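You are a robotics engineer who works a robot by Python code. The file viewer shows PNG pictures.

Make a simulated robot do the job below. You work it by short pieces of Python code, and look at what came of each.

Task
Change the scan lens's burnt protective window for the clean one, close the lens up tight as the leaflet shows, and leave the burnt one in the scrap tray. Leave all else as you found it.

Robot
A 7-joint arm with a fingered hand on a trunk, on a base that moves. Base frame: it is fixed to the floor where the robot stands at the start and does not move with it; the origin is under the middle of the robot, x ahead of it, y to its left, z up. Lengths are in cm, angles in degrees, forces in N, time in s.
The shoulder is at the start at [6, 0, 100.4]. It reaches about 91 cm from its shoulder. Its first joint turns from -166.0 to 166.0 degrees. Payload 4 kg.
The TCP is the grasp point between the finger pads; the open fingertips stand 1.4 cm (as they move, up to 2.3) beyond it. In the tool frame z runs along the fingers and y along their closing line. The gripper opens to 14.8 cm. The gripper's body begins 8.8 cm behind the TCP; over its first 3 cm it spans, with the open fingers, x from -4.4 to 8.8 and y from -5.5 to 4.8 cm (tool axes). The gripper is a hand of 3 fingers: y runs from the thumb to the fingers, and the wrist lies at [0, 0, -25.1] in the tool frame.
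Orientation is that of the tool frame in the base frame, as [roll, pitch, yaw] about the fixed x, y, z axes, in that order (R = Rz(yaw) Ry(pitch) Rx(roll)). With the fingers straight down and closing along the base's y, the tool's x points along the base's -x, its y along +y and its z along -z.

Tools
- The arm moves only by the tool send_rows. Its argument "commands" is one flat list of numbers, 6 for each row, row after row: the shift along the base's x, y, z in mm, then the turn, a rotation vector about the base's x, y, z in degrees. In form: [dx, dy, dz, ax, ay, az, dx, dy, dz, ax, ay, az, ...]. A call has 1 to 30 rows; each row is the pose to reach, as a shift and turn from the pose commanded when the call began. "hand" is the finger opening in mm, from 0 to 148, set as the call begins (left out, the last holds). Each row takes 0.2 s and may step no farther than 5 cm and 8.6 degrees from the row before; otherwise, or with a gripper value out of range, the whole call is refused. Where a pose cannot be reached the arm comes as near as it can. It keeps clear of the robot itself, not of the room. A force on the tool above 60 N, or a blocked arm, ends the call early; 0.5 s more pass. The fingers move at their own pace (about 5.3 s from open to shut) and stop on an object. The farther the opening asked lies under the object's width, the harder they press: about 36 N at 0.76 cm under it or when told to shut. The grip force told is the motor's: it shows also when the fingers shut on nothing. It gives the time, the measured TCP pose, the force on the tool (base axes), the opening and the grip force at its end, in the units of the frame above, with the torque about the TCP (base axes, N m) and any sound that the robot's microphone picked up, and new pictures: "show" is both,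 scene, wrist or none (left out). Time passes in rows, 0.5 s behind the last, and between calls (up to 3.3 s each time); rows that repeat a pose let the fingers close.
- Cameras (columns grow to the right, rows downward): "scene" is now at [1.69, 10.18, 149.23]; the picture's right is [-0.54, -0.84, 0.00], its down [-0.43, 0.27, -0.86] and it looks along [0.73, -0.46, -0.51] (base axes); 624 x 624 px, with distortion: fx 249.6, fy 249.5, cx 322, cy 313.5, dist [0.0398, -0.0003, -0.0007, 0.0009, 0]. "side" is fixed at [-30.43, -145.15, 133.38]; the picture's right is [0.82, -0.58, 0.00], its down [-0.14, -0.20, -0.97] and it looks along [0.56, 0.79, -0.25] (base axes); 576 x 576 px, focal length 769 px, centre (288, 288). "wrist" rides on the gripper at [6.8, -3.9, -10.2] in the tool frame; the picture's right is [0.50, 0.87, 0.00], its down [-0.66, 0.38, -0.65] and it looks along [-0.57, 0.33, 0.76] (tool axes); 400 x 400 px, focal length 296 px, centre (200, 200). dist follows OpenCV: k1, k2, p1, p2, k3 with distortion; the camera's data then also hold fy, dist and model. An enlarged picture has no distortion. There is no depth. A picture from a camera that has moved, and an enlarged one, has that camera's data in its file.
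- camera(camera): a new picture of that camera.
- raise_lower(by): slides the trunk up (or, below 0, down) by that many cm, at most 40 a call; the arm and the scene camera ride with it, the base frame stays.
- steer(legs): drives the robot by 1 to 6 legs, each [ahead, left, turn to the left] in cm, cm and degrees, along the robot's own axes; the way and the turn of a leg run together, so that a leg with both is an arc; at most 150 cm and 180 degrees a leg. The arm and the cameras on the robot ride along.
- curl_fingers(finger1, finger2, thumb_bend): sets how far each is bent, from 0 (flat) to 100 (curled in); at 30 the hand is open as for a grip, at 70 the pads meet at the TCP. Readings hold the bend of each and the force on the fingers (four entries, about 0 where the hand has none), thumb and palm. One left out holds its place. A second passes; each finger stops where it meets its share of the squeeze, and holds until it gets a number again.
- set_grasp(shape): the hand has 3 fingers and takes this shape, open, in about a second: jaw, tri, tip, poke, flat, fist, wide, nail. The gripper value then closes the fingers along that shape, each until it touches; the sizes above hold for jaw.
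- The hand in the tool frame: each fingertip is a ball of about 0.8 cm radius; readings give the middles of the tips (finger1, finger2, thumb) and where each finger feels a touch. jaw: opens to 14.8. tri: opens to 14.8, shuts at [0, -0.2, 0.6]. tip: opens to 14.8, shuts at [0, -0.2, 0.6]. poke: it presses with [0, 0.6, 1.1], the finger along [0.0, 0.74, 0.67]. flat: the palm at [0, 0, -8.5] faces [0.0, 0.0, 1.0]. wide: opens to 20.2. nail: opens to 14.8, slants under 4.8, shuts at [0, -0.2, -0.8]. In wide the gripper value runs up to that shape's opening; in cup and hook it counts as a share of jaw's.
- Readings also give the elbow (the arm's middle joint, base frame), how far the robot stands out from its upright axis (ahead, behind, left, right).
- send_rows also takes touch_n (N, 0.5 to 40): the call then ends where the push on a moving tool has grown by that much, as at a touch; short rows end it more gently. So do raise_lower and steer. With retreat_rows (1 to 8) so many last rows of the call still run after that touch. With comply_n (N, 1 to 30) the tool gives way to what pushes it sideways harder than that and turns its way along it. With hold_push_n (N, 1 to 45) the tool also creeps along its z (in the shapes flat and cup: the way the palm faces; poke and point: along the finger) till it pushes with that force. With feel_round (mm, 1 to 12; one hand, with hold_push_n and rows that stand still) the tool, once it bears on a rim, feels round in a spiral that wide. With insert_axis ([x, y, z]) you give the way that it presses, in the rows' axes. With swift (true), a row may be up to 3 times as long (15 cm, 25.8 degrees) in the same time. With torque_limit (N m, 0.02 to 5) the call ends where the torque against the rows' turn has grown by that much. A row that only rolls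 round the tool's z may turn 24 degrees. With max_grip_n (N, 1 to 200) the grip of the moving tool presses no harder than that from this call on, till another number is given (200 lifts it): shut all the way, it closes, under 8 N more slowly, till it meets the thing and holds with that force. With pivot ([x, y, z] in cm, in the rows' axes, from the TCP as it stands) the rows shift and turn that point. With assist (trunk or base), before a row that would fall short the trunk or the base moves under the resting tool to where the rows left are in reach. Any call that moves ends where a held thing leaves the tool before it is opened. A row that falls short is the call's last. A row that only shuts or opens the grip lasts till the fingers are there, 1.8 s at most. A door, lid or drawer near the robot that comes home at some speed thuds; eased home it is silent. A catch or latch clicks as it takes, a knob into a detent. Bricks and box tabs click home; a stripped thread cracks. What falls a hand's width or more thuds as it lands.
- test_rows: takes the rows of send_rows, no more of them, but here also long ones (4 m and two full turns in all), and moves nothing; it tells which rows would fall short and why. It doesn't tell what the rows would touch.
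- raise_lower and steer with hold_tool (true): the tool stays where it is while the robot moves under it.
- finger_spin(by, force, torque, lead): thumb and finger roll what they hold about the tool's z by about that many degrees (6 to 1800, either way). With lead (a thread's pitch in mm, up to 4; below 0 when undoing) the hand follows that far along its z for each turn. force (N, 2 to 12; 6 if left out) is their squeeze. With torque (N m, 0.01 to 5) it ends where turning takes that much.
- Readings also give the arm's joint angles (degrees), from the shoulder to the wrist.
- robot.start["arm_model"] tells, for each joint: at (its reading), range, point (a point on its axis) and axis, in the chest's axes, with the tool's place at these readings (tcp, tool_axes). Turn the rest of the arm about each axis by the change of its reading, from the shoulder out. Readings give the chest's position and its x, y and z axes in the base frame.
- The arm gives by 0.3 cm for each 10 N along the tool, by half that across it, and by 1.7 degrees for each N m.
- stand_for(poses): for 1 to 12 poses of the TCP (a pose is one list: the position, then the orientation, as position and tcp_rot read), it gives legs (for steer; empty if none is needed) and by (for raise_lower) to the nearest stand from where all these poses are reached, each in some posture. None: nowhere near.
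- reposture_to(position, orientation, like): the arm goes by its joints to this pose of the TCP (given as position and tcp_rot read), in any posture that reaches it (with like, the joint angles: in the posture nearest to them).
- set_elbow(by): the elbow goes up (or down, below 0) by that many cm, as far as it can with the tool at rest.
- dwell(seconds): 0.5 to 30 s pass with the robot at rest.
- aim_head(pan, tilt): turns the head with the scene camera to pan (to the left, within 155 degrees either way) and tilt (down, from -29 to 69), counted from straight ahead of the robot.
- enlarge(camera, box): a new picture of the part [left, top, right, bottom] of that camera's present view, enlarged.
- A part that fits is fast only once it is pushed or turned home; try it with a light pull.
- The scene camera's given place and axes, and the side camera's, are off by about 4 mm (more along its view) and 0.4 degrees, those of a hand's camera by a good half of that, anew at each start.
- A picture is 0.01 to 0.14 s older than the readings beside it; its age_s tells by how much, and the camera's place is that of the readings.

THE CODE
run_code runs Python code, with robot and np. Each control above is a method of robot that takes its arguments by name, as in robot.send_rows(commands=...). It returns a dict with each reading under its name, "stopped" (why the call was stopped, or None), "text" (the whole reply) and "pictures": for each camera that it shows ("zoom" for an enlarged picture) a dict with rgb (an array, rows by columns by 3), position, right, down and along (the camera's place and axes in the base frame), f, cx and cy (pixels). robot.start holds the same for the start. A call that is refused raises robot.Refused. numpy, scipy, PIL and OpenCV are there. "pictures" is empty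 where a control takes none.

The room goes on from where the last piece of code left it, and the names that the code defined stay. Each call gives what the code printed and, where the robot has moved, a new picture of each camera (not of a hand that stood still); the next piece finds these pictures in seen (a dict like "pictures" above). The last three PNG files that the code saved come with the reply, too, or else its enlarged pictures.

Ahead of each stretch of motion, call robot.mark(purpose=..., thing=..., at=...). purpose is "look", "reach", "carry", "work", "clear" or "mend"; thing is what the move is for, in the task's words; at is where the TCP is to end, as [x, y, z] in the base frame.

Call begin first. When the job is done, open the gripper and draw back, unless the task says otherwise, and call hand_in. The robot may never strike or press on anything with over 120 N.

Request:
begin()

```text
The code runs in /workdir/runs/start0.
time_s: 0.0
position: [8.32, -29.7, 113.66]
tcp_rot: [-179.9, 0.1, -180.0]
contact_force: [0.2, -0.2, -0.4]
moment: [-0.07, 0.03, 0.03]
opening: 14.8
grasp_force: 0.0
shape: jaw
bend: [30.0, 30.0, 30.0]
finger forces: [0.0, 0.0, 0.0, 0.0, 0.0, 0.0]
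fingertips: [[7.07, 4.16, 0.64], [-7.12, 4.05, 0.6], [-0.08, -8.17, 0.53]]
joint angles: [-2.0, -30.7, -55.1, 98.8, -25.1, 99.0, -143.2]
elbow: [-9.42, -3.33, 130.23]
trunk travel left (down, up): [-43.9, 15.1]
robot x, y, heading: [-0.18, -0.1, -0.2]
stands out: [26.1, 28.5, 33.3, 38.7]
chest position: [-0.06, -0.05, 100.38]
chest axes: [[1.0, 0.0, 0.0001], [0.0, 1.0, 0.0], [-0.0001, 0.0, 1.0]]
head pan, tilt: [-32.5, 30.4]
at 0 s; pictures: scene, wrist, side
```

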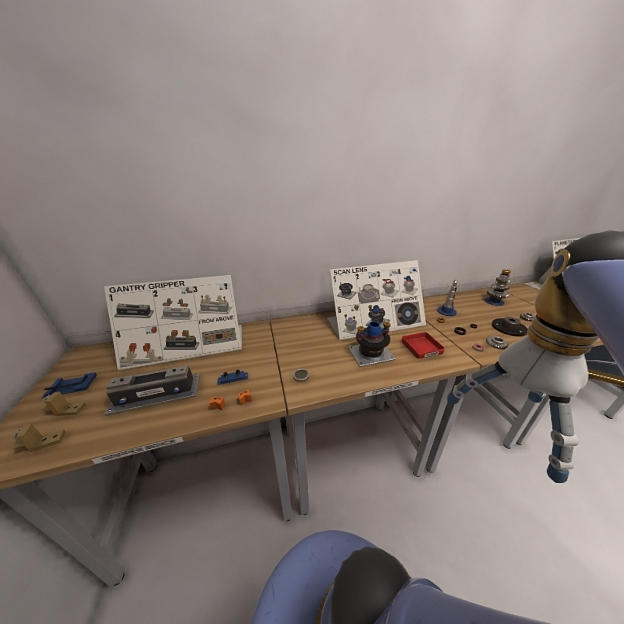

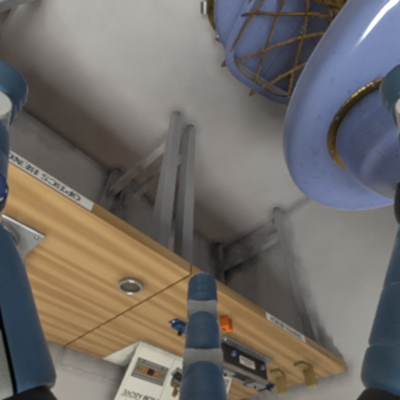

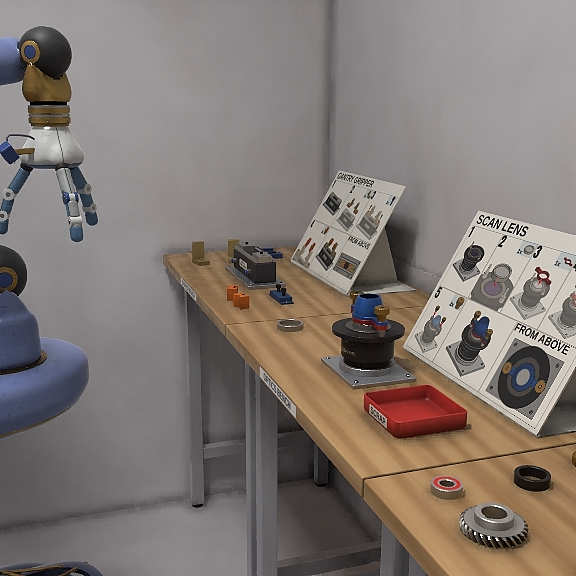

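```python
from PIL import Image
import cv2, json
print(robot.start.keys())
def save(p,name): Image.fromarray(np.asarray(p['rgb']).astype(np.uint8)).save(name)
def zoom(cam,box,name):
    r=robot.enlarge(camera=cam,box=box); p=r['pictures']['zoom']; save(p,name); return p
z1=zoom('scene',[325,250,435,360],'a.png')
z2=zoom('side',[400,205,576,445],'b.png')
z3=zoom('side',[310,280,430,400],'c.png')
print({k:v for k,v in z1.items() if k!='rgb'}, z1['rgb'].shape)
print(robot.start['arm_model'])
```

```text
dict_keys(['stopped', 'text', 'time_s', 'position', 'tcp_rot', 'contact_force', 'moment', 'opening', 'grasp_force', 'shape', 'bend', 'finger forces', 'fingertips', 'joint angles', 'elbow', 'trunk travel left (down, up)', 'robot x, y, heading', 'stands out', 'chest position', 'chest axes', 'head pan, tilt', 'pictures', 'arm_model'])
{'position': array([  1.69,  10.18, 149.23]), 'right': array([-0.5379, -0.843 ,  0.    ]), 'down': array([-0.4262,  0.2719, -0.8628]), 'along': array([ 0.7274, -0.4641, -0.5055]), 'f': 1418.6, 'cx': -14.7, 'cy': 359.7, 'age_s': 0.043} (624, 624, 3)
{'at': [-1.95, -30.71, -55.1, 98.81, -25.09, 99.03, -143.19], 'range': [[-164.0, 164.0], [-84.0, 118.0], [-147.0, 147.0], [2.0, 147.0], [-164.0, 164.0], [-115.0, 115.0], [-172.0, 172.0]], 'point': [[6.01, 0.0, -16.17], [6.01, 0.0, 0.02], [0.86, -0.18, 8.7], [-9.27, -3.52, 30.03], [-4.7, -12.21, 34.92], [8.31, -29.6, 38.37], [8.31, -29.6, 31.37]], 'axis': [[-0.0001, 0.0, -1.0], [-0.034, 0.9994, 0.0], [-0.5103, -0.0174, 0.8598], [0.6853, 0.5958, 0.4187], [0.5917, -0.7908, 0.1569], [0.8007, 0.5991, 0.0], [0.0, 0.0001, -1.0]], 'slides': [False, False, False, False, False, False, False], 'tcp': [8.31, -29.6, 13.3], 'tool_axes': [[-1.0, 0.0001, 0.0], [0.0001, 1.0, 0.0001], [0.0, 0.0001, -1.0]]}
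at 0 s; pictures: a.png, b.png, c.png
```

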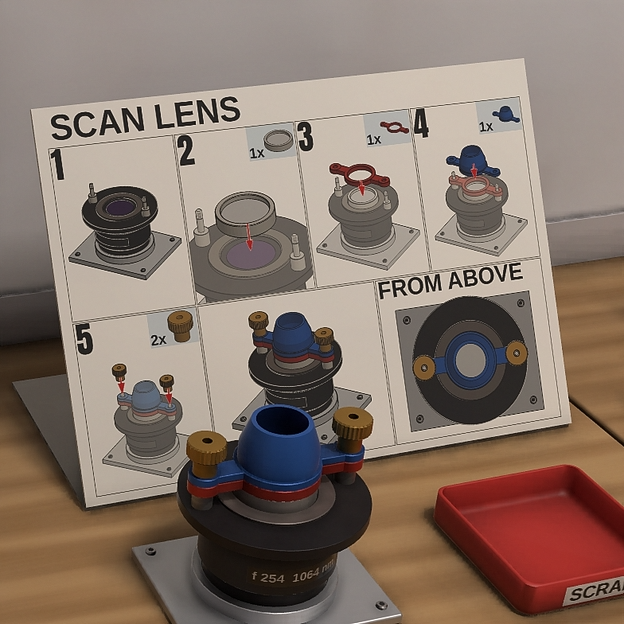

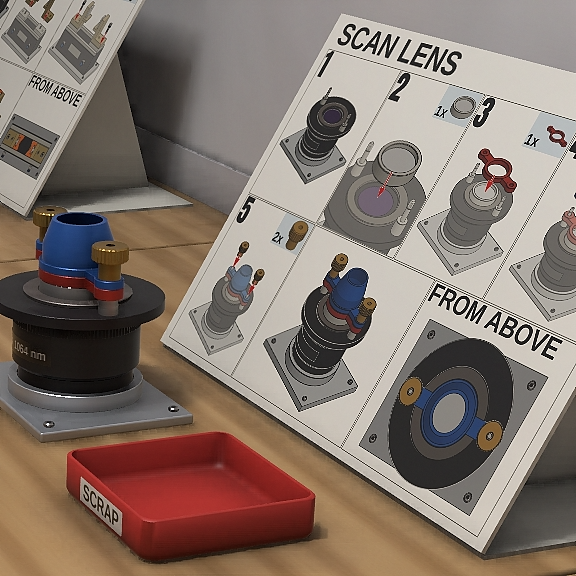

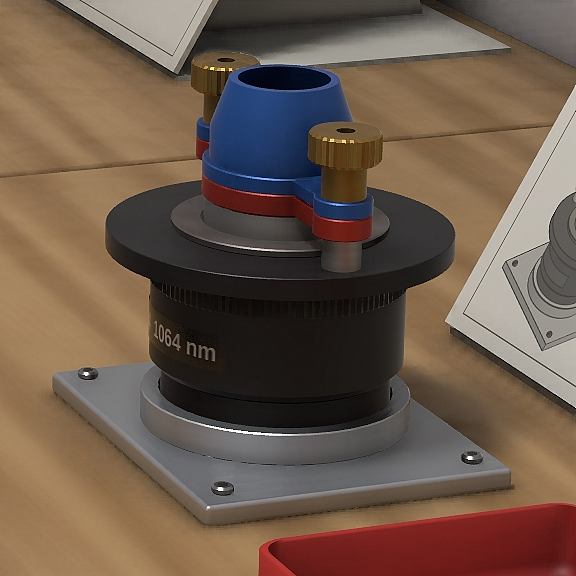

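```python
z4=zoom('side',[465,225,561,321],'a.png')
z5=zoom('scene',[345,305,405,365],'b.png')
z6=zoom('side',[245,280,341,376],'c.png')
for z in (z4,z5,z6): print({k:v for k,v in z.items() if k!='rgb'})
```

```text
{'position': array([ -30.43, -145.15,  133.38]), 'right': array([ 0.8156, -0.5786,  0.    ]), 'down': array([-0.1427, -0.2012, -0.9691]), 'along': array([ 0.5607,  0.7904, -0.2467]), 'f': 4614.8, 'cx': -1062.0, 'cy': 378.0, 'age_s': 0.065}
{'position': array([  1.69,  10.18, 149.23]), 'right': array([-0.5379, -0.843 ,  0.    ]), 'down': array([-0.4262,  0.2719, -0.8628]), 'along': array([ 0.7274, -0.4641, -0.5055]), 'f': 2598.5, 'cx': -237.3, 'cy': 88.6, 'age_s': 0.043}
{'position': array([ -30.43, -145.15,  133.38]), 'right': array([ 0.8156, -0.5786,  0.    ]), 'down': array([-0.1427, -0.2012, -0.9691]), 'along': array([ 0.5607,  0.7904, -0.2467]), 'f': 4614.8, 'cx': 258.0, 'cy': 48.0, 'age_s': 0.065}
at 0 s; pictures: a.png, b.png, c.png
```

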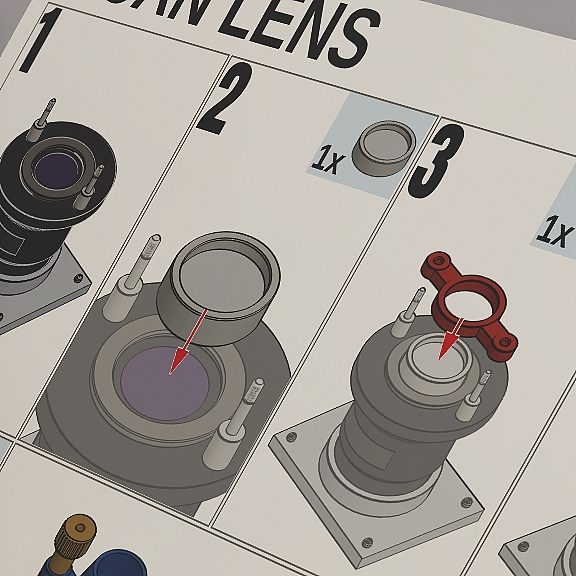

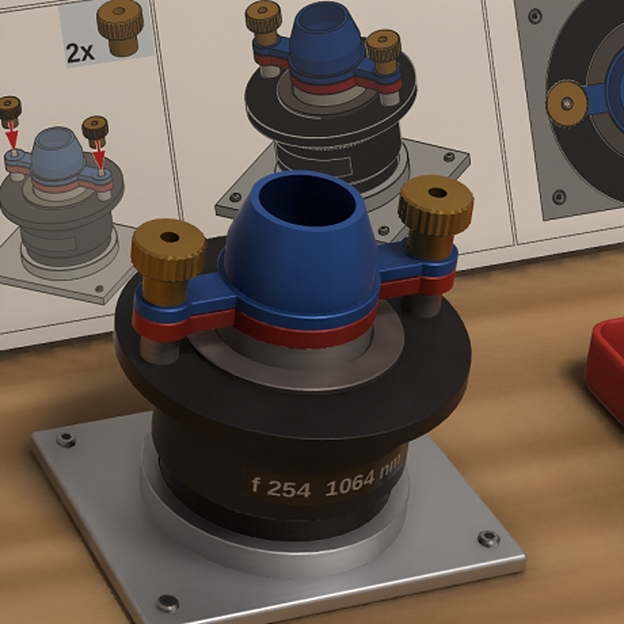

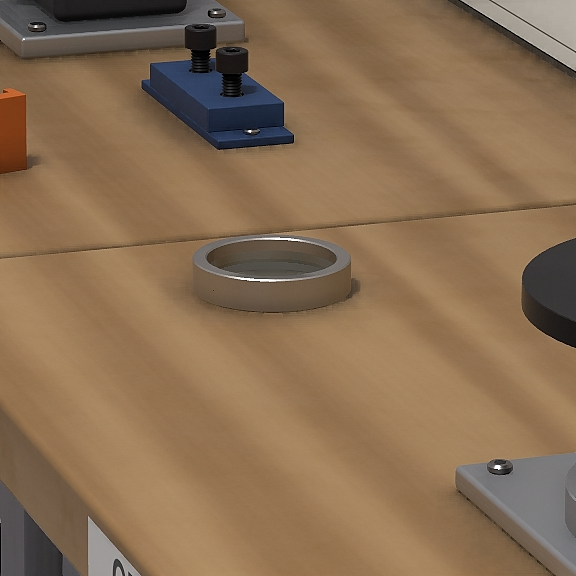

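```python
def ray(p,u,v):
    if 'dist' in p and p['dist'] is not None:
        K=np.array([[p['f'],0,p['cx']],[0,p.get('fy',p['f']),p['cy']],[0,0,1]],float)
        x,y=cv2.undistortPoints(np.array([[[u,v]]],float),K,np.array(p['dist'],float))[0,0]
    else:
        x=(u-p['cx'])/p['f']; y=(v-p['cy'])/p['f']
    d=np.array(p['along'])+x*np.array(p['right'])+y*np.array(p['down'])
    return np.array(p['position'],float), d/np.linalg.norm(d)
def tri(*rs):
    A=np.zeros((3,3));b=np.zeros(3)
    for o,d in rs:
        M=np.eye(3)-np.outer(d,d);A+=M;b+=M@o
    x=np.linalg.solve(A,b)
    return x,[float(np.linalg.norm(np.cross(x-o,d))) for o,d in rs]
def onz(p,u,v,z):
    o,d=ray(p,u,v); return o+d*(z-o[2])/d[2]
def proj(p,X):
    d=np.array(X,float)-np.array(p['position'])
    z=d@np.array(p['along'])
    return np.stack([p['cx']+p['f']*(d@np.array(p['right']))/z,p['cy']+p['f']*(d@np.array(p['down']))/z],-1)
np.set_printoptions(precision=2,suppress=True)
for n,a,b in [('nutL',(169,237),(226,59)),('nutR',(437,193),(346,131)),('noz',(309,200),(286,77)),('sFL',(168,603),(87,372)),('sFR',(488,539),(222,487))]:
    print(n,tri(ray(z5,*a),ray(z3,*b)))
z7=zoom('scene',[275,345,335,405],'a.png')
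z8=zoom('scene',[390,315,460,385],'b.png')
z9=zoom('scene',[270,250,490,470],'c.png')
```

```text
nutL (array([ 57.86, -42.58,  98.52]), [0.28272777596409543, 0.2827277759641325])
nutR (array([ 54.88, -52.58,  98.49]), [0.29526350608070523, 0.29526350608071655])
noz (array([ 56.35, -47.67,  99.13]), [0.2628870236638933, 0.262887023663922])
sFL (array([ 53.42, -40.07,  86.22]), [0.290564069746105, 0.2905640697461075])
sFR (array([ 49.79, -52.32,  86.21]), [0.2759543886560018, 0.2759543886559959])
at 0 s; pictures: a.png, b.png, c.png
```

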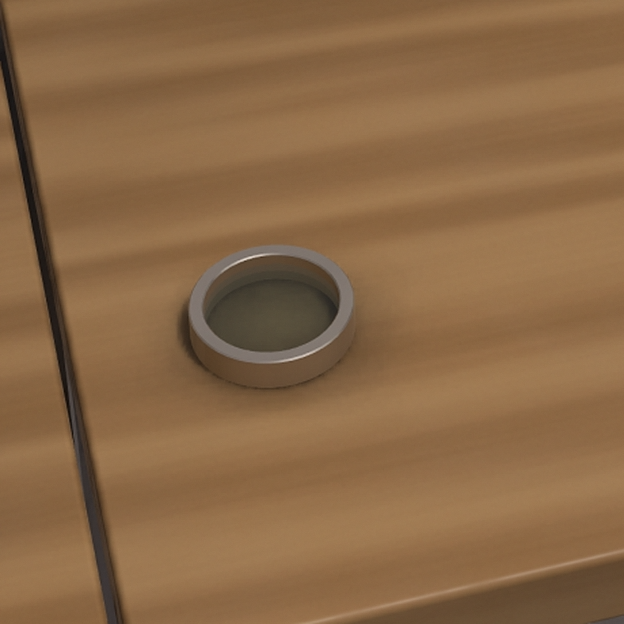

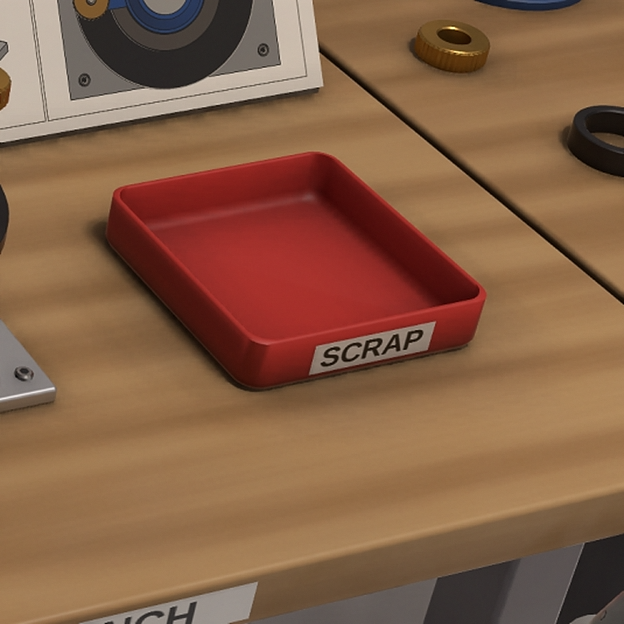

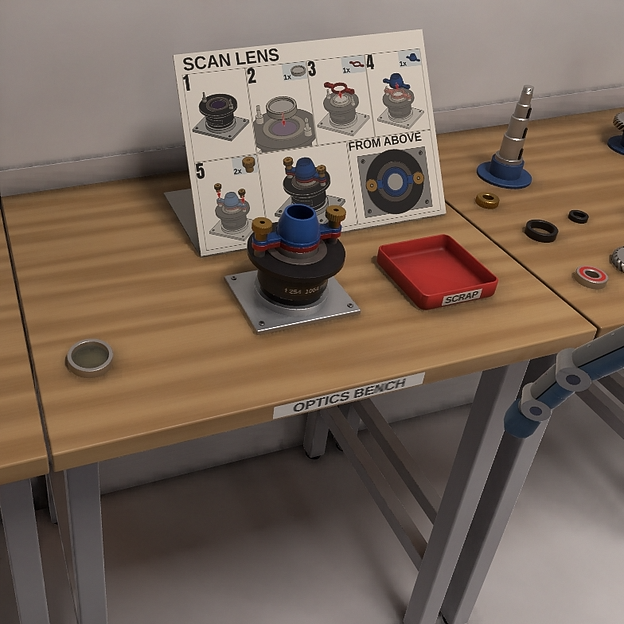

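```python
print('win top',tri(ray(z7,272,304),ray(z6,272,259)))
for zt in (85.0,):
    for n,uv in [('benchFL',(52,472)),('benchFR',(597,330)),('benchBL',(2,198)),('leafL',(202,257)),('leafR',(445,214)),('plateFL',(255,334)),('plateFR',(360,312)),('plateBL',(225,281))]:
        print(n,onz(z9,*uv,zt))
    print('winbottom front',onz(z7,272,387,zt), onz(z6,272,311,zt))
print('leaf top L',tri(ray(z1,30,108),ray(z2,342,14)))
print('leaf bot L',tri(ray(z1,86,507),ray(z2,161,341)))
print('leaf bot R',tri(ray(z1,571,423),ray(z2,485,555)))
print('tray', [tri(ray(z8,*a),ray(z2,*b)) for a,b in [((256,343),(69,453)),((484,295),(143,523)),((320,153),(313,494)),((115,191),(222,432))]])
# diameters
def diam(p,w,X): return w/p['f']*((np.array(X)-p['position'])@p['along'])
print('win',diam(z7,166,[56,-23,86.5]),diam(z6,159,[56,-23,86.5]))
print('nut',diam(z3,74,[54.88,-52.58,98.5]),'shank',diam(z3,45,[54.88,-52.58,98.5]),'noz top',diam(z3,103,[56.35,-47.67,99]),'noz base',diam(z3,156,[56.35,-47.67,99]))
print(z3['f'])
print(robot.stand_for(poses=[[57.9,-42.6,98,180,0,180],[54.9,-52.6,98,180,0,180],[56,-23,86,180,0,180],[50,-67,87,180,0,180],[56,-47,108,180,0,180]]))
```

```text
win top (array([ 60.22, -18.54,  86.29]), [0.2792098333298368, 0.2792098333298584])
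benchFL [48.83 -7.7  85.  ]
benchFR [ 30.14 -77.41  85.  ]
benchBL [102.96 -24.46  85.  ]
leafL [ 70.94 -43.26  85.  ]
leafR [ 59.03 -83.98  85.  ]
plateFL [ 53.65 -39.16  85.  ]
plateFR [ 49.36 -53.91  85.  ]
plateBL [ 64.5  -42.63  85.  ]
winbottom front [ 58.39 -17.43  85.  ] [ 58.51 -20.62  85.  ]
leaf top L (array([ 84.5 , -46.62, 111.67]), [0.4005973131113295, 0.4005973131113578])
leaf bot L (array([ 70.06, -42.45,  85.7 ]), [0.33776993330340443, 0.33776993330341937])
leaf bot R (array([ 58.1 , -82.86,  85.67]), [0.32054689549735615, 0.320546895497374])
tray [(array([ 44.59, -60.46,  87.91]), [0.28760513043241476, 0.28760513043243535]), (array([ 41.17, -71.26,  87.97]), [0.44990878842322085, 0.4499087884232217]), (array([ 52.25, -74.39,  88.05]), [0.2920328527317533, 0.2920328527317523]), (array([ 55.31, -63.69,  88.03]), [0.3487189512880297, 0.34871895128804126])]
win 5.533159592842024 5.394656141761289
nut 2.5978682577604424 shank 1.5797847513408094 noz top 3.7437808797876375 noz base 5.670192400455062
3691.8
{'stopped': None, 'text': 'legs: [[22.5, -22.5, 0.0]]\nby: 0.0', 'legs': [[22.5, -22.5, 0.0]], 'by': 0.0, 'pictures': {}}
at 0 s; pictures: scene, wrist, side
```

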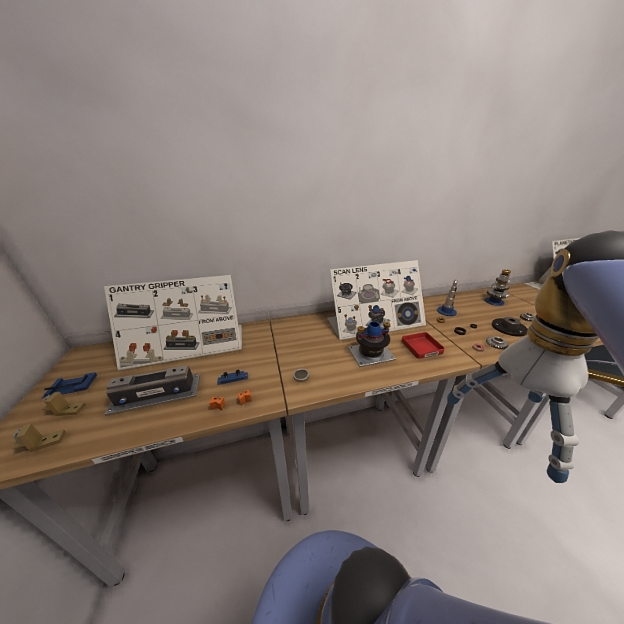

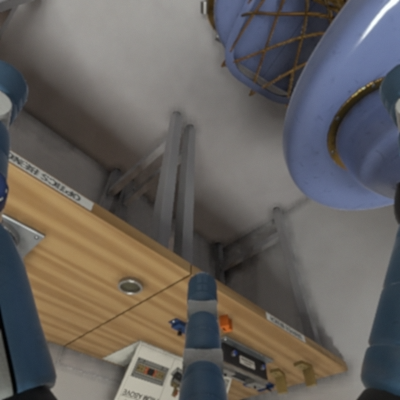

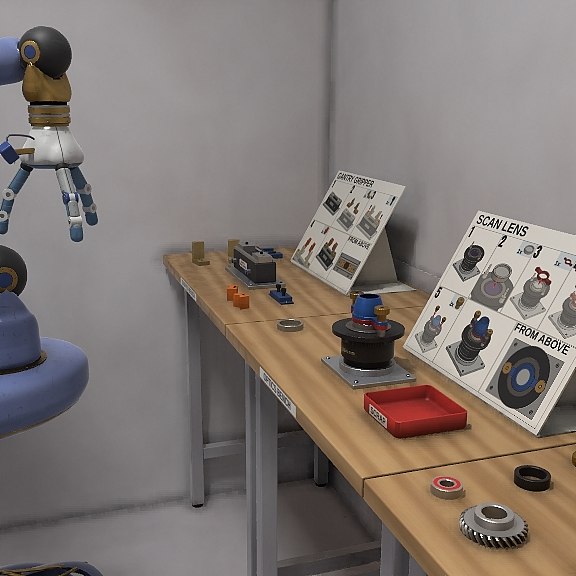

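```python
def show(r,keys=('stopped','time_s','position','tcp_rot','contact_force','moment','opening','grasp_force','finger forces','fingertips','joint angles')):
    print('; '.join(f"{k}: {r.get(k)}" for k in keys))
robot.mark(purpose='reach',thing='scan lens',at=[4.6,-63.1,113.7])
r=robot.steer(legs=[[9.2,-31.3,-16]])
print(r['text'])
r=robot.aim_head(pan=-8,tilt=45)
print(r['text'])
```

```text
time_s: 2.9
position: [4.37, -62.43, 113.65]
tcp_rot: [179.9, -0.1, 163.6]
contact_force: [-0.9, 0.5, 0.6]
moment: [0.0, -0.01, -0.01]
opening: 14.8
grasp_force: 0.0
shape: jaw
bend: [30.0, 30.0, 30.0]
finger forces: [0.0, 0.0, 0.0, 0.0, 0.0, 0.1]
fingertips: [[7.07, 4.16, 0.64], [-7.12, 4.05, 0.6], [-0.08, -8.17, 0.53]]
joint angles: [0.6, -29.0, -54.9, 98.9, -23.6, 98.0, -145.3]
elbow: [-4.02, -31.83, 130.76]
trunk travel left (down, up): [-43.9, 15.1]
robot x, y, heading: [4.72, -31.51, -16.5]
stands out: [26.1, 34.5, 33.3, 38.7]
chest position: [4.73, -31.58, 100.44]
chest axes: [[0.9593, -0.2824, 0.0], [0.2824, 0.9593, 0.0002], [-0.0001, -0.0002, 1.0]]
head pan, tilt: [-32.5, 30.4]
time_s: 4.2
position: [4.25, -62.4, 113.61]
tcp_rot: [179.9, -0.1, 163.6]
contact_force: [0.2, 0.6, 0.6]
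moment: [0.0, -0.02, -0.01]
opening: 14.8
grasp_force: 0.0
shape: jaw
bend: [30.0, 30.0, 30.0]
finger forces: [0.0, 0.0, 0.0, 0.0, 0.0, 0.1]
fingertips: [[7.07, 4.16, 0.64], [-7.12, 4.05, 0.6], [-0.08, -8.17, 0.53]]
joint angles: [0.6, -29.0, -54.9, 98.9, -23.6, 98.0, -145.3]
elbow: [-4.47, -32.09, 131.23]
trunk travel left (down, up): [-43.9, 15.1]
robot x, y, heading: [4.72, -31.46, -16.5]
stands out: [26.1, 34.5, 32.8, 38.7]
chest position: [4.67, -31.55, 100.37]
chest axes: [[0.9594, -0.2821, 0.0001], [0.2821, 0.9594, 0.0], [-0.0001, 0.0, 1.0]]
head pan, tilt: [-8.1, 44.9]
at 4 s; pictures: scene, wrist, side
```

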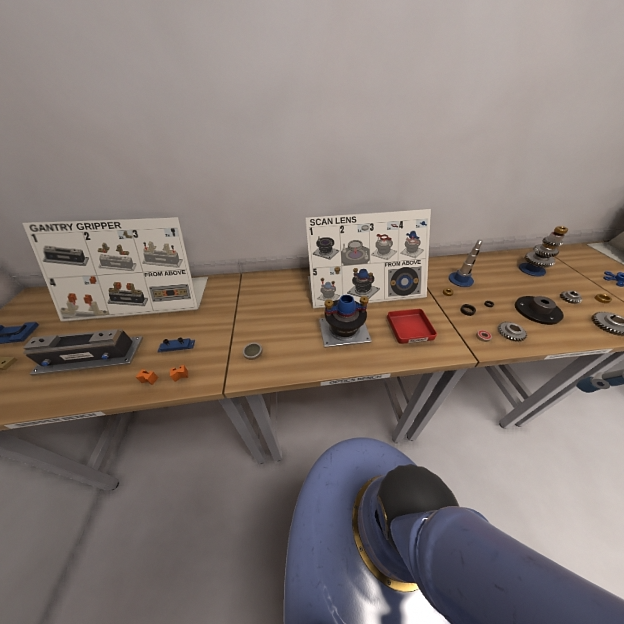

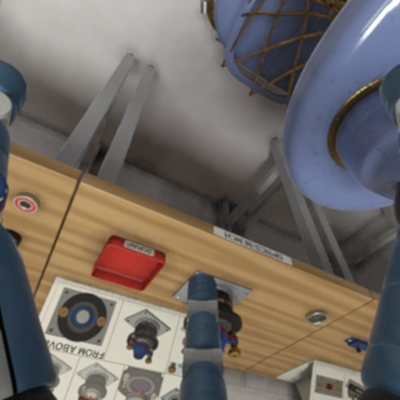

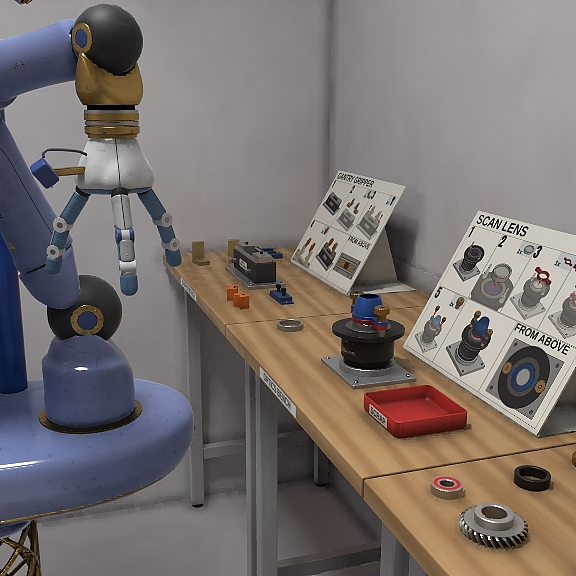

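```python
last=r
s1=zoom('scene',[312,282,382,352],'a.png')
s2=zoom('scene',[305,200,435,330],'b.png')
s3=zoom('side',[322,275,418,371],'c.png')
for z in (s1,s2,s3): print({k:v for k,v in z.items() if k!='rgb'})
print({k:v for k,v in seen['wrist'].items() if k!='rgb'})
print({k:v for k,v in seen['scene'].items() if k!='rgb'})
```

```text
{'position': array([ 10.66, -18.8 , 147.05]), 'right': array([-0.41, -0.91,  0.  ]), 'down': array([-0.64,  0.29, -0.71]), 'along': array([ 0.64, -0.29, -0.71]), 'f': 2224.4, 'cx': 89.8, 'cy': 280.5, 'age_s': 0.019}
{'position': array([ 10.66, -18.8 , 147.05]), 'right': array([-0.41, -0.91,  0.  ]), 'down': array([-0.64,  0.29, -0.71]), 'along': array([ 0.64, -0.29, -0.71]), 'f': 1207.2, 'cx': 82.3, 'cy': 544.1, 'age_s': 0.019}
{'position': array([ -30.43, -145.15,  133.38]), 'right': array([ 0.82, -0.58,  0.  ]), 'down': array([-0.14, -0.2 , -0.97]), 'along': array([ 0.56,  0.79, -0.25]), 'f': 4614.8, 'cx': -204.0, 'cy': 78.0, 'age_s': 0.075}
{'position': array([ -3.42, -64.1 , 123.92]), 'right': array([-0.24,  0.97, -0.  ]), 'down': array([0.74, 0.18, 0.65]), 'along': array([ 0.64,  0.15, -0.76]), 'f': 296.0, 'cx': 200.0, 'cy': 200.0, 'age_s': 0.04}
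{'position': array([ 10.66, -18.8 , 147.05]), 'right': array([-0.41, -0.91,  0.  ]), 'down': array([-0.64,  0.29, -0.71]), 'along': array([ 0.64, -0.29, -0.71]), 'f': 249.6, 'cx': 322.0, 'cy': 313.5, 'fy': 249.5, 'dist': array([ 0.04, -0.  , -0.  ,  0.  ,  0.  ]), 'model': 'radial', 'age_s': 0.019}
at 4 s; pictures: a.png, b.png, c.png
```

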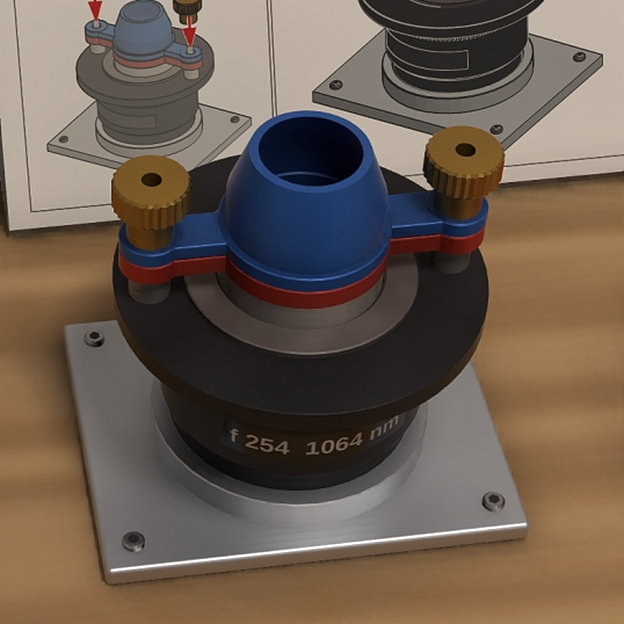

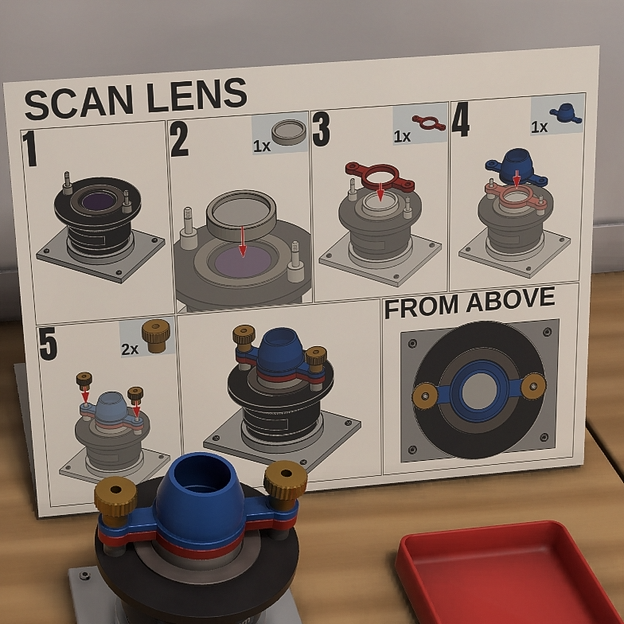

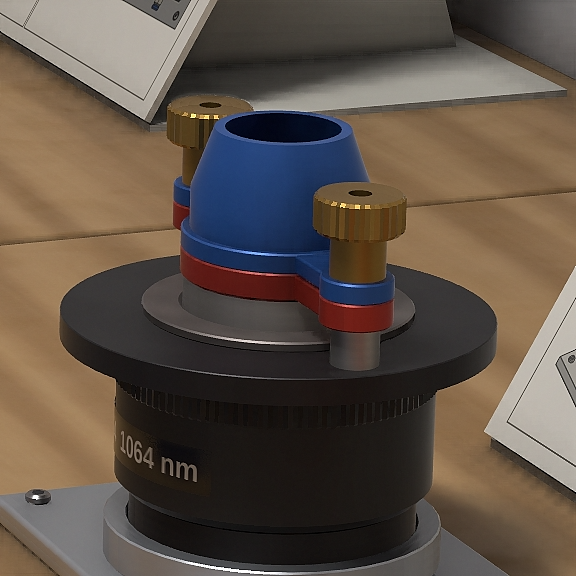

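```python
from scipy.spatial.transform import Rotation as Rot
from scipy.interpolate import PchipInterpolator
for n,a,b,c in [('nutL',(151,179),(210,104),(169,237)),('nutR',(465,150),(360,193),(437,193)),('noz',(311,151),(284,127),(309,200))]:
    print(n,tri(ray(s1,*a),ray(s3,*b)),tri(ray(s1,*a),ray(z5,*c)))
def Rdown(yaw): return Rot.from_euler('xyz',[180,0,yaw],degrees=True)
state={'p':np.array(last['position'],float),'R':Rot.from_euler('xyz',last['tcp_rot'],degrees=True)}
def sync(r):
    state['p']=np.array(r['position'],float); state['R']=Rot.from_euler('xyz',r['tcp_rot'],degrees=True)
def curyaw(): return state['R'].as_euler('xyz',degrees=True)[2]
def smooth_path(pts,rad):
    pts=[np.array(p,float) for p in pts]; out=[pts[0]]
    for i in range(1,len(pts)-1):
        a,b,c=pts[i-1],pts[i],pts[i+1]
        la,lc=np.linalg.norm(a-b),np.linalg.norm(c-b)
        rr=rad[i-1] if hasattr(rad,'__len__') else rad
        ra=min(rr,la*(1 if i==1 else .5)); rc=min(rr,lc*(1 if i==len(pts)-2 else .5))
        p0=b+(a-b)/max(la,1e-9)*ra; p2=b+(c-b)/max(lc,1e-9)*rc
        for t in np.linspace(0,1,12): out.append((1-t)**2*p0+2*t*(1-t)*b+t*t*p2)
    out.append(pts[-1]); return np.array(out)
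def plan(wps,yaw=None,step=3.0,rad=3.0,n=None,turn=(0,1),hold=0,R1=None):
    P=smooth_path([state['p']]+list(wps),rad)
    s=np.r_[0,np.cumsum(np.linalg.norm(np.diff(P,axis=0),axis=1))]; L=s[-1]
    if R1 is None: R1=state['R'] if yaw is None else Rdown(yaw)
    rv=(R1*state['R'].inv()).as_rotvec(degrees=True)
    if n is None: n=int(max(1,np.ceil(1.5*L/step),np.ceil(1.5*np.linalg.norm(rv)/7.5/(turn[1]-turn[0]))))
    n=min(n,30-hold)
    t=np.arange(1,n+1)/n; e=t*t*(3-2*t)
    rows=[]
    for ei in e:
        p=np.array([np.interp(ei*L,s,P[:,k]) for k in range(3)])
        f=np.clip((ei-turn[0])/(turn[1]-turn[0]),0,1)
        rows.append(np.r_[(p-state['p'])*10,rv*f])
    rows+= [rows[-1]]*hold
    return np.array(rows),P[-1],R1
log=[]
def go(wps,yaw=None,step=3.0,rad=3.0,n=None,turn=(0,1),hold=0,R1=None,**kw):
    global last
    rows,p1,R1=plan(wps,yaw,step,rad,n,turn,hold,R1)
    r=robot.send_rows(commands=[float(x) for x in rows.ravel()],**kw); last=r; log.append(r)
    if r['stopped'] or 'hold_push_n' in kw or 'comply_n' in kw: sync(r)
    else: state['p']=p1; state['R']=R1
    print(r['text'] if r['stopped'] or 'sound' in r['text'] else '',end=''); show(r); print('cmd',state['p'])
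    return r
def test(wps,yaw=None,**kw):
    rows,_,_=plan(wps,yaw,**kw); print(len(rows),robot.test_rows(commands=[float(x) for x in rows.ravel()])['text'])
H=-16.6
en=np.array([np.cos(np.radians(H)),np.sin(np.radians(H)),0]); el=np.array([-en[1],en[0],0]); ez=np.array([0,0,1.])
C=np.array([56.37,-47.6,0])
test([[54.9,-52.6,110],[54.9,-52.6,99]],180+H)
test([[57.9,-42.6,110],[57.9,-42.6,99]],120+H)
test([[57.9,-42.6,110],[57.9,-42.6,99]],240+H)
test([[60.2,-18.5,110],[60.2,-18.5,87]],210+H)
test([[48.3,-67.4,110],[48.3,-67.4,87]],180+H)
```

```text
nutL (array([ 57.98, -42.49,  98.47]), [0.3131045266904169, 0.3131045266904368]) (array([ 57.87, -42.45,  98.94]), [0.04953759753161645, 0.049537597531620264])
nutR (array([ 55.02, -52.46,  98.45]), [0.3093310632901993, 0.3093310632902038]) (array([ 54.8 , -52.28,  99.04]), [0.05985950815050339, 0.05985950815049095])
noz (array([ 56.5 , -47.5 ,  99.06]), [0.2929568268591864, 0.2929568268592026]) (array([ 56.14, -47.28,  99.75]), [0.060171326754146666, 0.060171326754143446])
30 every row is in reach
fingertips at the last pose, as now bent (base frame): [[49.3, -46.6, 98.4], [62.9, -50.7, 98.4], [52.6, -60.4, 98.5]]
30 every row is in reach
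fingertips at the last pose, as now bent (base frame): [[60.3, -34.7, 98.4], [63.6, -48.5, 98.4], [50.0, -44.5, 98.5]]
30 every row is in reach
fingertips at the last pose, as now bent (base frame): [[50.0, -44.5, 98.4], [60.3, -34.7, 98.4], [63.6, -48.5, 98.5]]
30 every row is in reach
fingertips at the last pose, as now bent (base frame): [[52.4, -16.1, 86.4], [66.2, -12.8, 86.4], [62.1, -26.4, 86.5]]
30 every row is in reach
fingertips at the last pose, as now bent (base frame): [[42.7, -61.4, 86.4], [56.3, -65.5, 86.4], [46.0, -75.2, 86.5]]
at 4 s; pictures: scene, wrist, side
```

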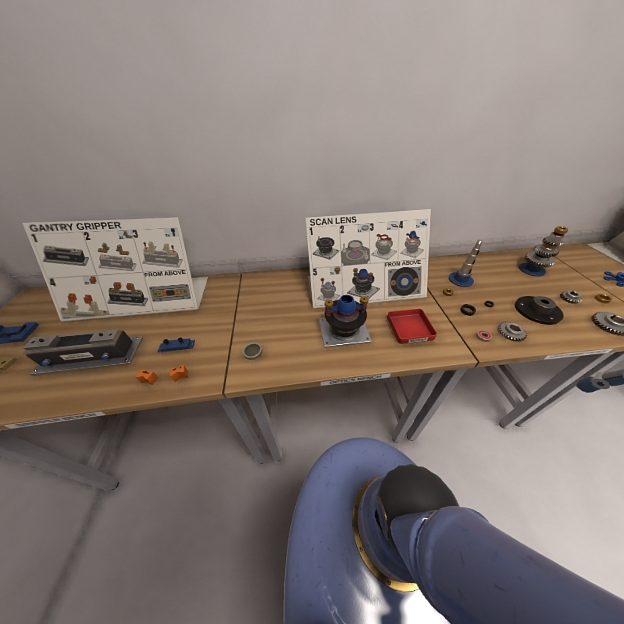

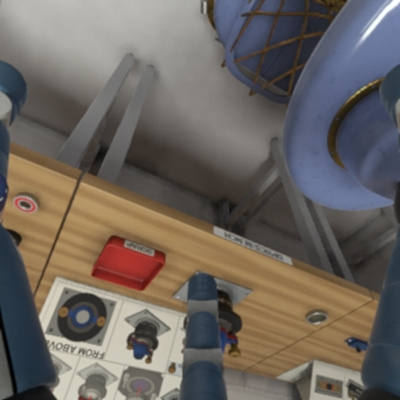

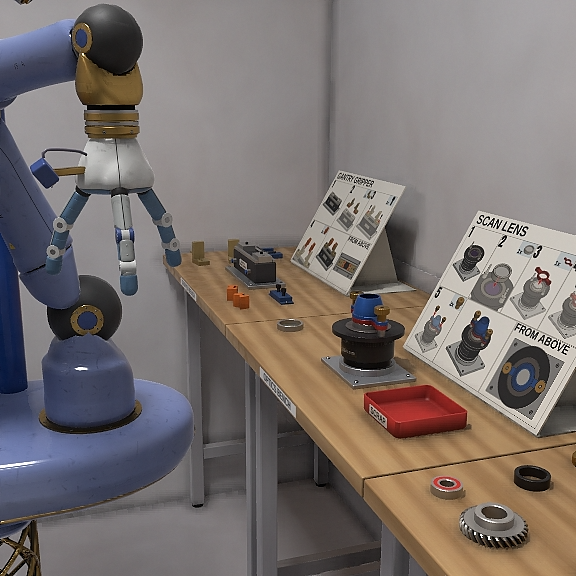

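```python
robot.mark(purpose='reach',thing='right thumb nut of the scan lens',at=[54.95,-52.5,99.0])
r=robot.set_grasp(shape='tip'); show(r)
r=go([[50,-54,110],[54.95,-52.5,103.0]],180+H,step=4.0,rad=10,hand=42,max_grip_n=8)
w1=zoom('wrist',[0,0,400,400],'a.png')
s4=zoom('side',[310,240,430,360],'b.png')
print({k:v for k,v in w1.items() if k!='rgb'},w1['rgb'].shape)
```

```text
stopped: None; time_s: 5.1; position: [4.25, -62.41, 113.61]; tcp_rot: [179.9, -0.1, 163.6]; contact_force: [0.3, 0.6, 0.6]; moment: [0.01, 0.0, 0.0]; opening: 14.8; grasp_force: 0.1; finger forces: [0.1, 0.1, 0.1, 0.1, 0.1, 0.1]; fingertips: [[7.07, 4.16, 0.64], [-7.12, 4.05, 0.6], [-0.08, -8.17, 0.53]]; joint angles: [0.6, -29.0, -54.9, 98.9, -23.6, 98.0, -145.3]
stopped: None; time_s: 10.2; position: [54.92, -52.45, 103.25]; tcp_rot: [179.9, -0.1, 163.6]; contact_force: [0.4, -0.9, -0.1]; moment: [-0.01, -0.01, -0.01]; opening: 4.23; grasp_force: 0.0; finger forces: [0.1, 0.1, 0.0, 0.0, 0.0, 0.1]; fingertips: [[2.49, 1.35, 0.6], [-2.54, 1.47, 0.52], [0.07, -2.92, 0.57]]; joint angles: [-11.4, 23.6, -26.2, 78.2, 10.3, 80.5, -104.6]
cmd [ 54.95 -52.5  103.  ]
{'position': array([ 47.32, -54.21, 113.31]), 'right': array([-0.24,  0.97, -0.  ]), 'down': array([0.73, 0.18, 0.65]), 'along': array([ 0.64,  0.15, -0.76]), 'f': 296.0, 'cx': 200.0, 'cy': 200.0, 'age_s': 0.025} (400, 400, 3)
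at 10 s; pictures: scene, wrist, side, a.png, b.png
```

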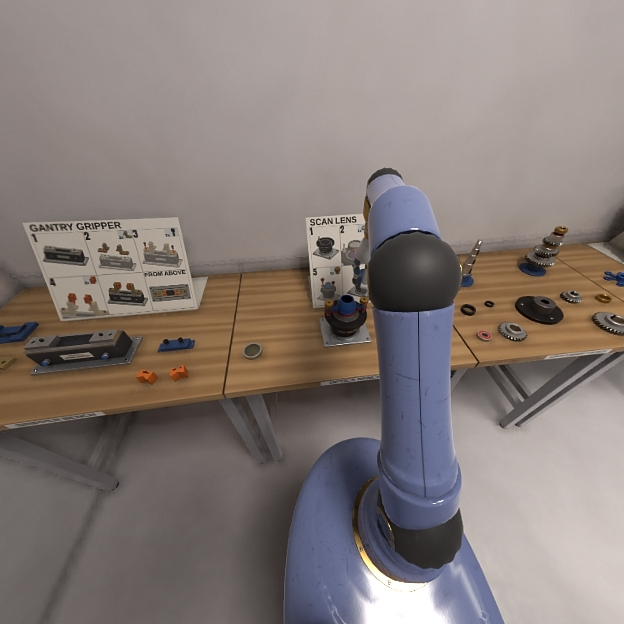

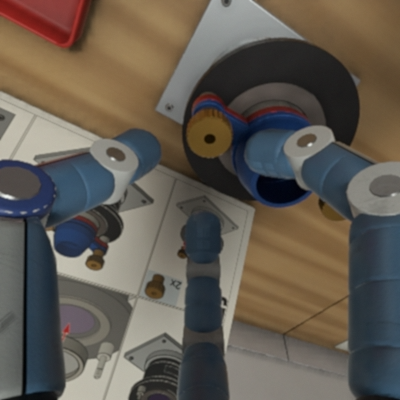

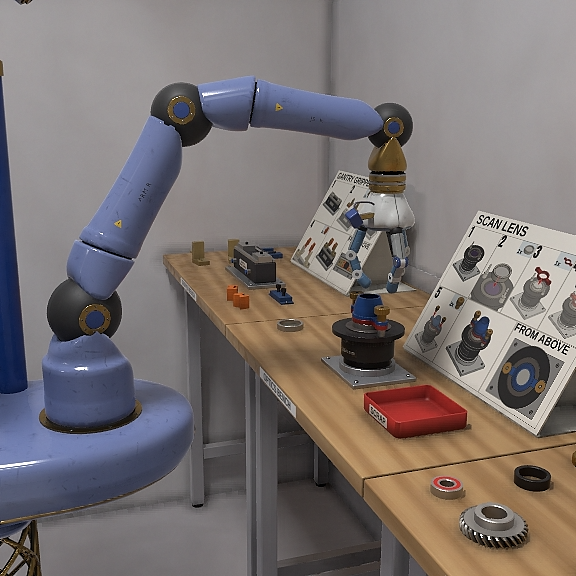

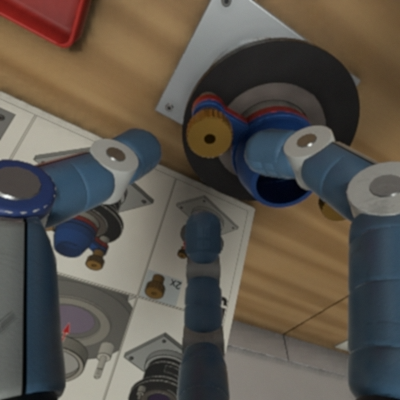

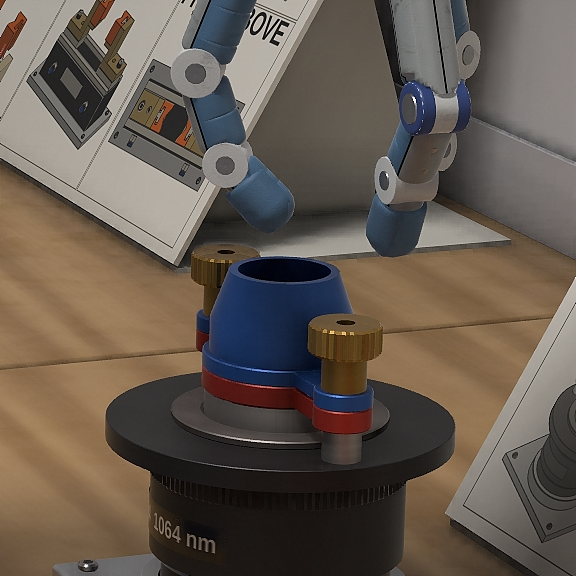

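```python
def tipsW(r=None):
    r=r or last
    R=Rot.from_euler('xyz',r['tcp_rot'],degrees=True)
    return np.array(r['position'])+R.apply(np.array(r['fingertips']))
def circ(c,r,n=72):
    a=np.linspace(0,2*np.pi,n); return np.array(c)+np.c_[r*np.cos(a),r*np.sin(a),0*a]
def over(p,name,pts=(),circs=(),balls=(),sc=2):
    im=cv2.resize(np.ascontiguousarray(p['rgb']).astype(np.uint8),None,fx=sc,fy=sc,interpolation=cv2.INTER_CUBIC)
    for X in pts:
        u=proj(p,X)*sc; cv2.drawMarker(im,(int(round(u[0])),int(round(u[1]))),(0,255,0),cv2.MARKER_CROSS,12,1)
    for c,r_ in circs:
        u=(proj(p,circ(c,r_))*sc*16).round().astype(np.int32); cv2.polylines(im,[u],True,(0,255,255),1,cv2.LINE_AA,4)
    for X in balls:
        u=proj(p,X)*sc; d=(X-p['position'])@p['along']; cv2.circle(im,(int(u[0]),int(u[1])),int(0.8*p['f']/d*sc),(255,255,0),1,cv2.LINE_AA)
    Image.fromarray(im).save(name)
w2=zoom('wrist',[110,80,310,280],'a.png')
print(w2['position'],w2['f'],w2['cx'],w2['cy'])
Rt=Rot.from_euler('xyz',last['tcp_rot'],degrees=True)
tcp=w2['position']-Rt.apply([6.8,-3.9,-10.2]); print(tcp)
T=tcp+Rt.apply(np.array(last['fingertips']))
over(w2,'a.png',pts=[[54.95,-52.5,98.5]],circs=[([54.95,-52.5,98.5],1.3)],balls=T)
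w3=zoom('wrist',[170,85,250,165],'b.png'); over(w3,'b.png')
over(s4,'c.png',balls=T,sc=1.5)
```

```text
[ 47.32 -54.21 113.31] 592.0 180.0 240.0
[ 54.93 -52.37 103.1 ]
at 10 s; pictures: a.png, b.png, c.png
```

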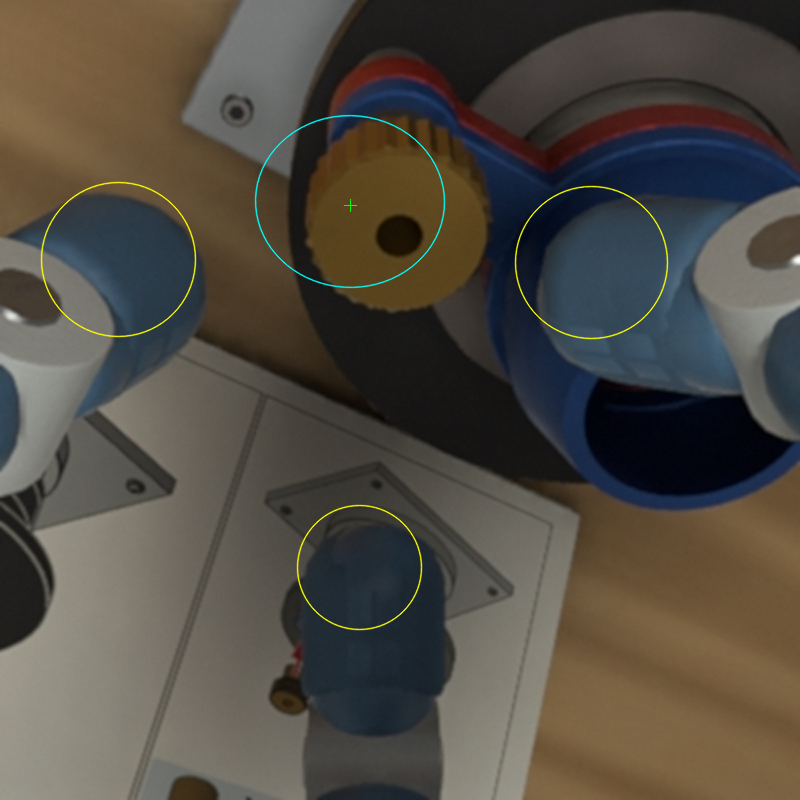

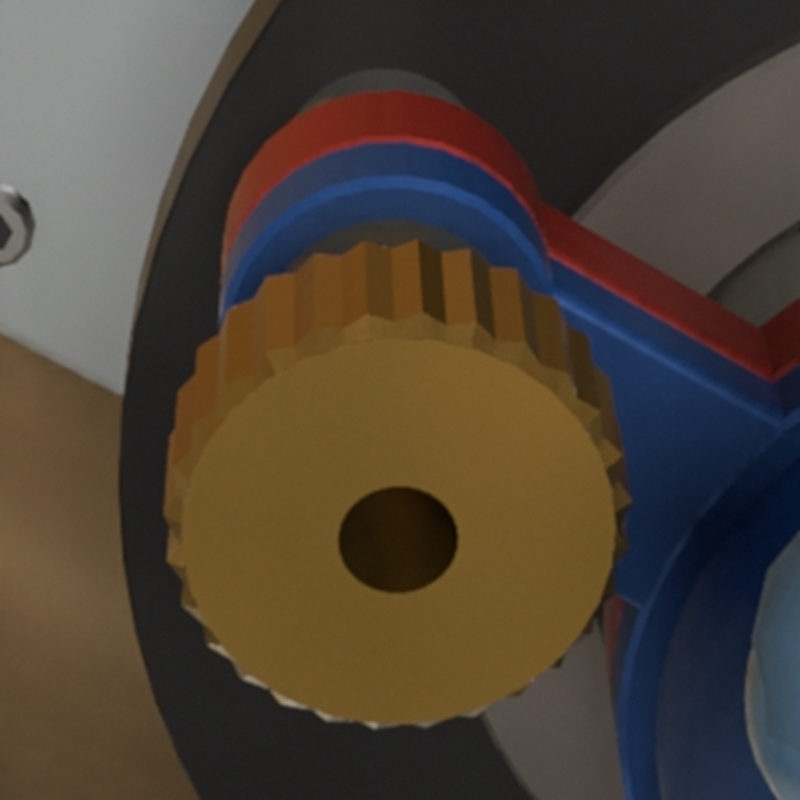

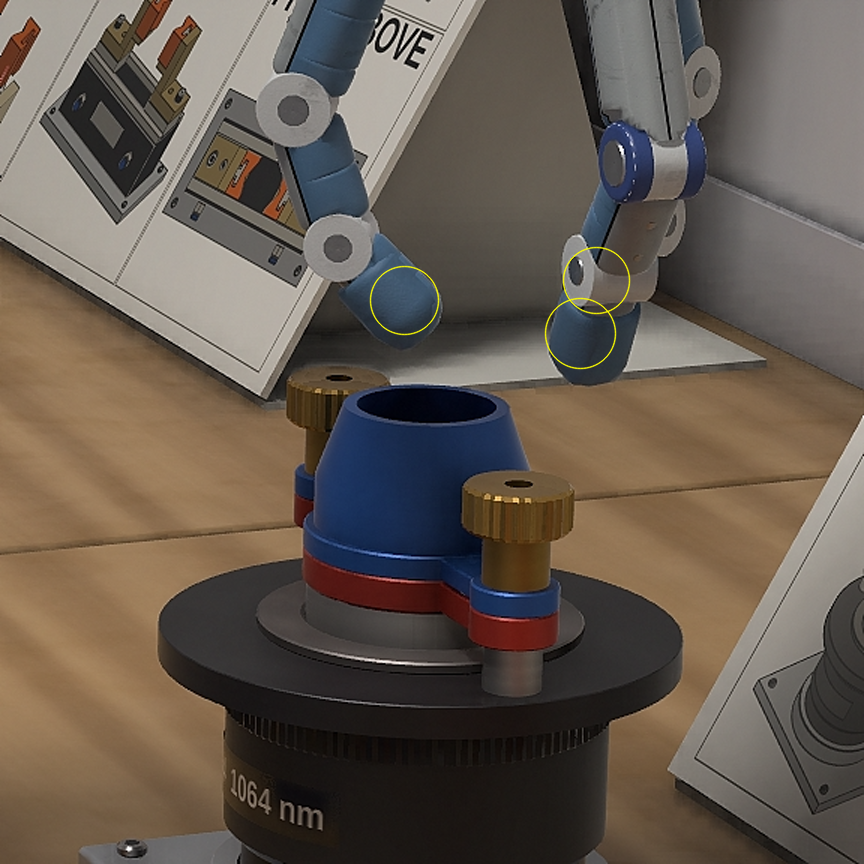

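```python
r=robot.camera(camera='wrist'); print(r['text']); print(r['pictures']['wrist']['position'])
def corr(p,dr,dd,da=0):
    q=dict(p); q['position']=p['position']+dr*p['right']+dd*p['down']+da*p['along']; return q
W=lambda p: corr(p,-0.17,-0.26)
S=lambda p: corr(p,-0.07,-0.25)
print(tri(ray(W(w3),199.2,269.7),ray(S(s3),360,193)))
print(tri(ray(W(w3),199.2,269.7),ray(s1,465,150)))
print(tri(ray(S(s3),360,193),ray(s1,465,150)))
s5=zoom('scene',[325,255,395,325],'a.png'); over(s5,'a.png',balls=T,sc=1.5)
s6=zoom('side',[335,225,431,321],'b.png'); over(s6,'b.png',balls=T,sc=2)
```

```text
taken
[ 47.32 -54.21 113.31]
(array([ 55.11, -51.94,  98.33]), [0.020003402476402955, 0.020003402476379703])
(array([ 54.57, -52.09,  99.34]), [0.023710064544483322, 0.023710064544469556])
(array([ 54.93, -52.38,  98.65]), [0.2376106297917879, 0.2376106297917563])
at 10 s; pictures: a.png, b.png
```

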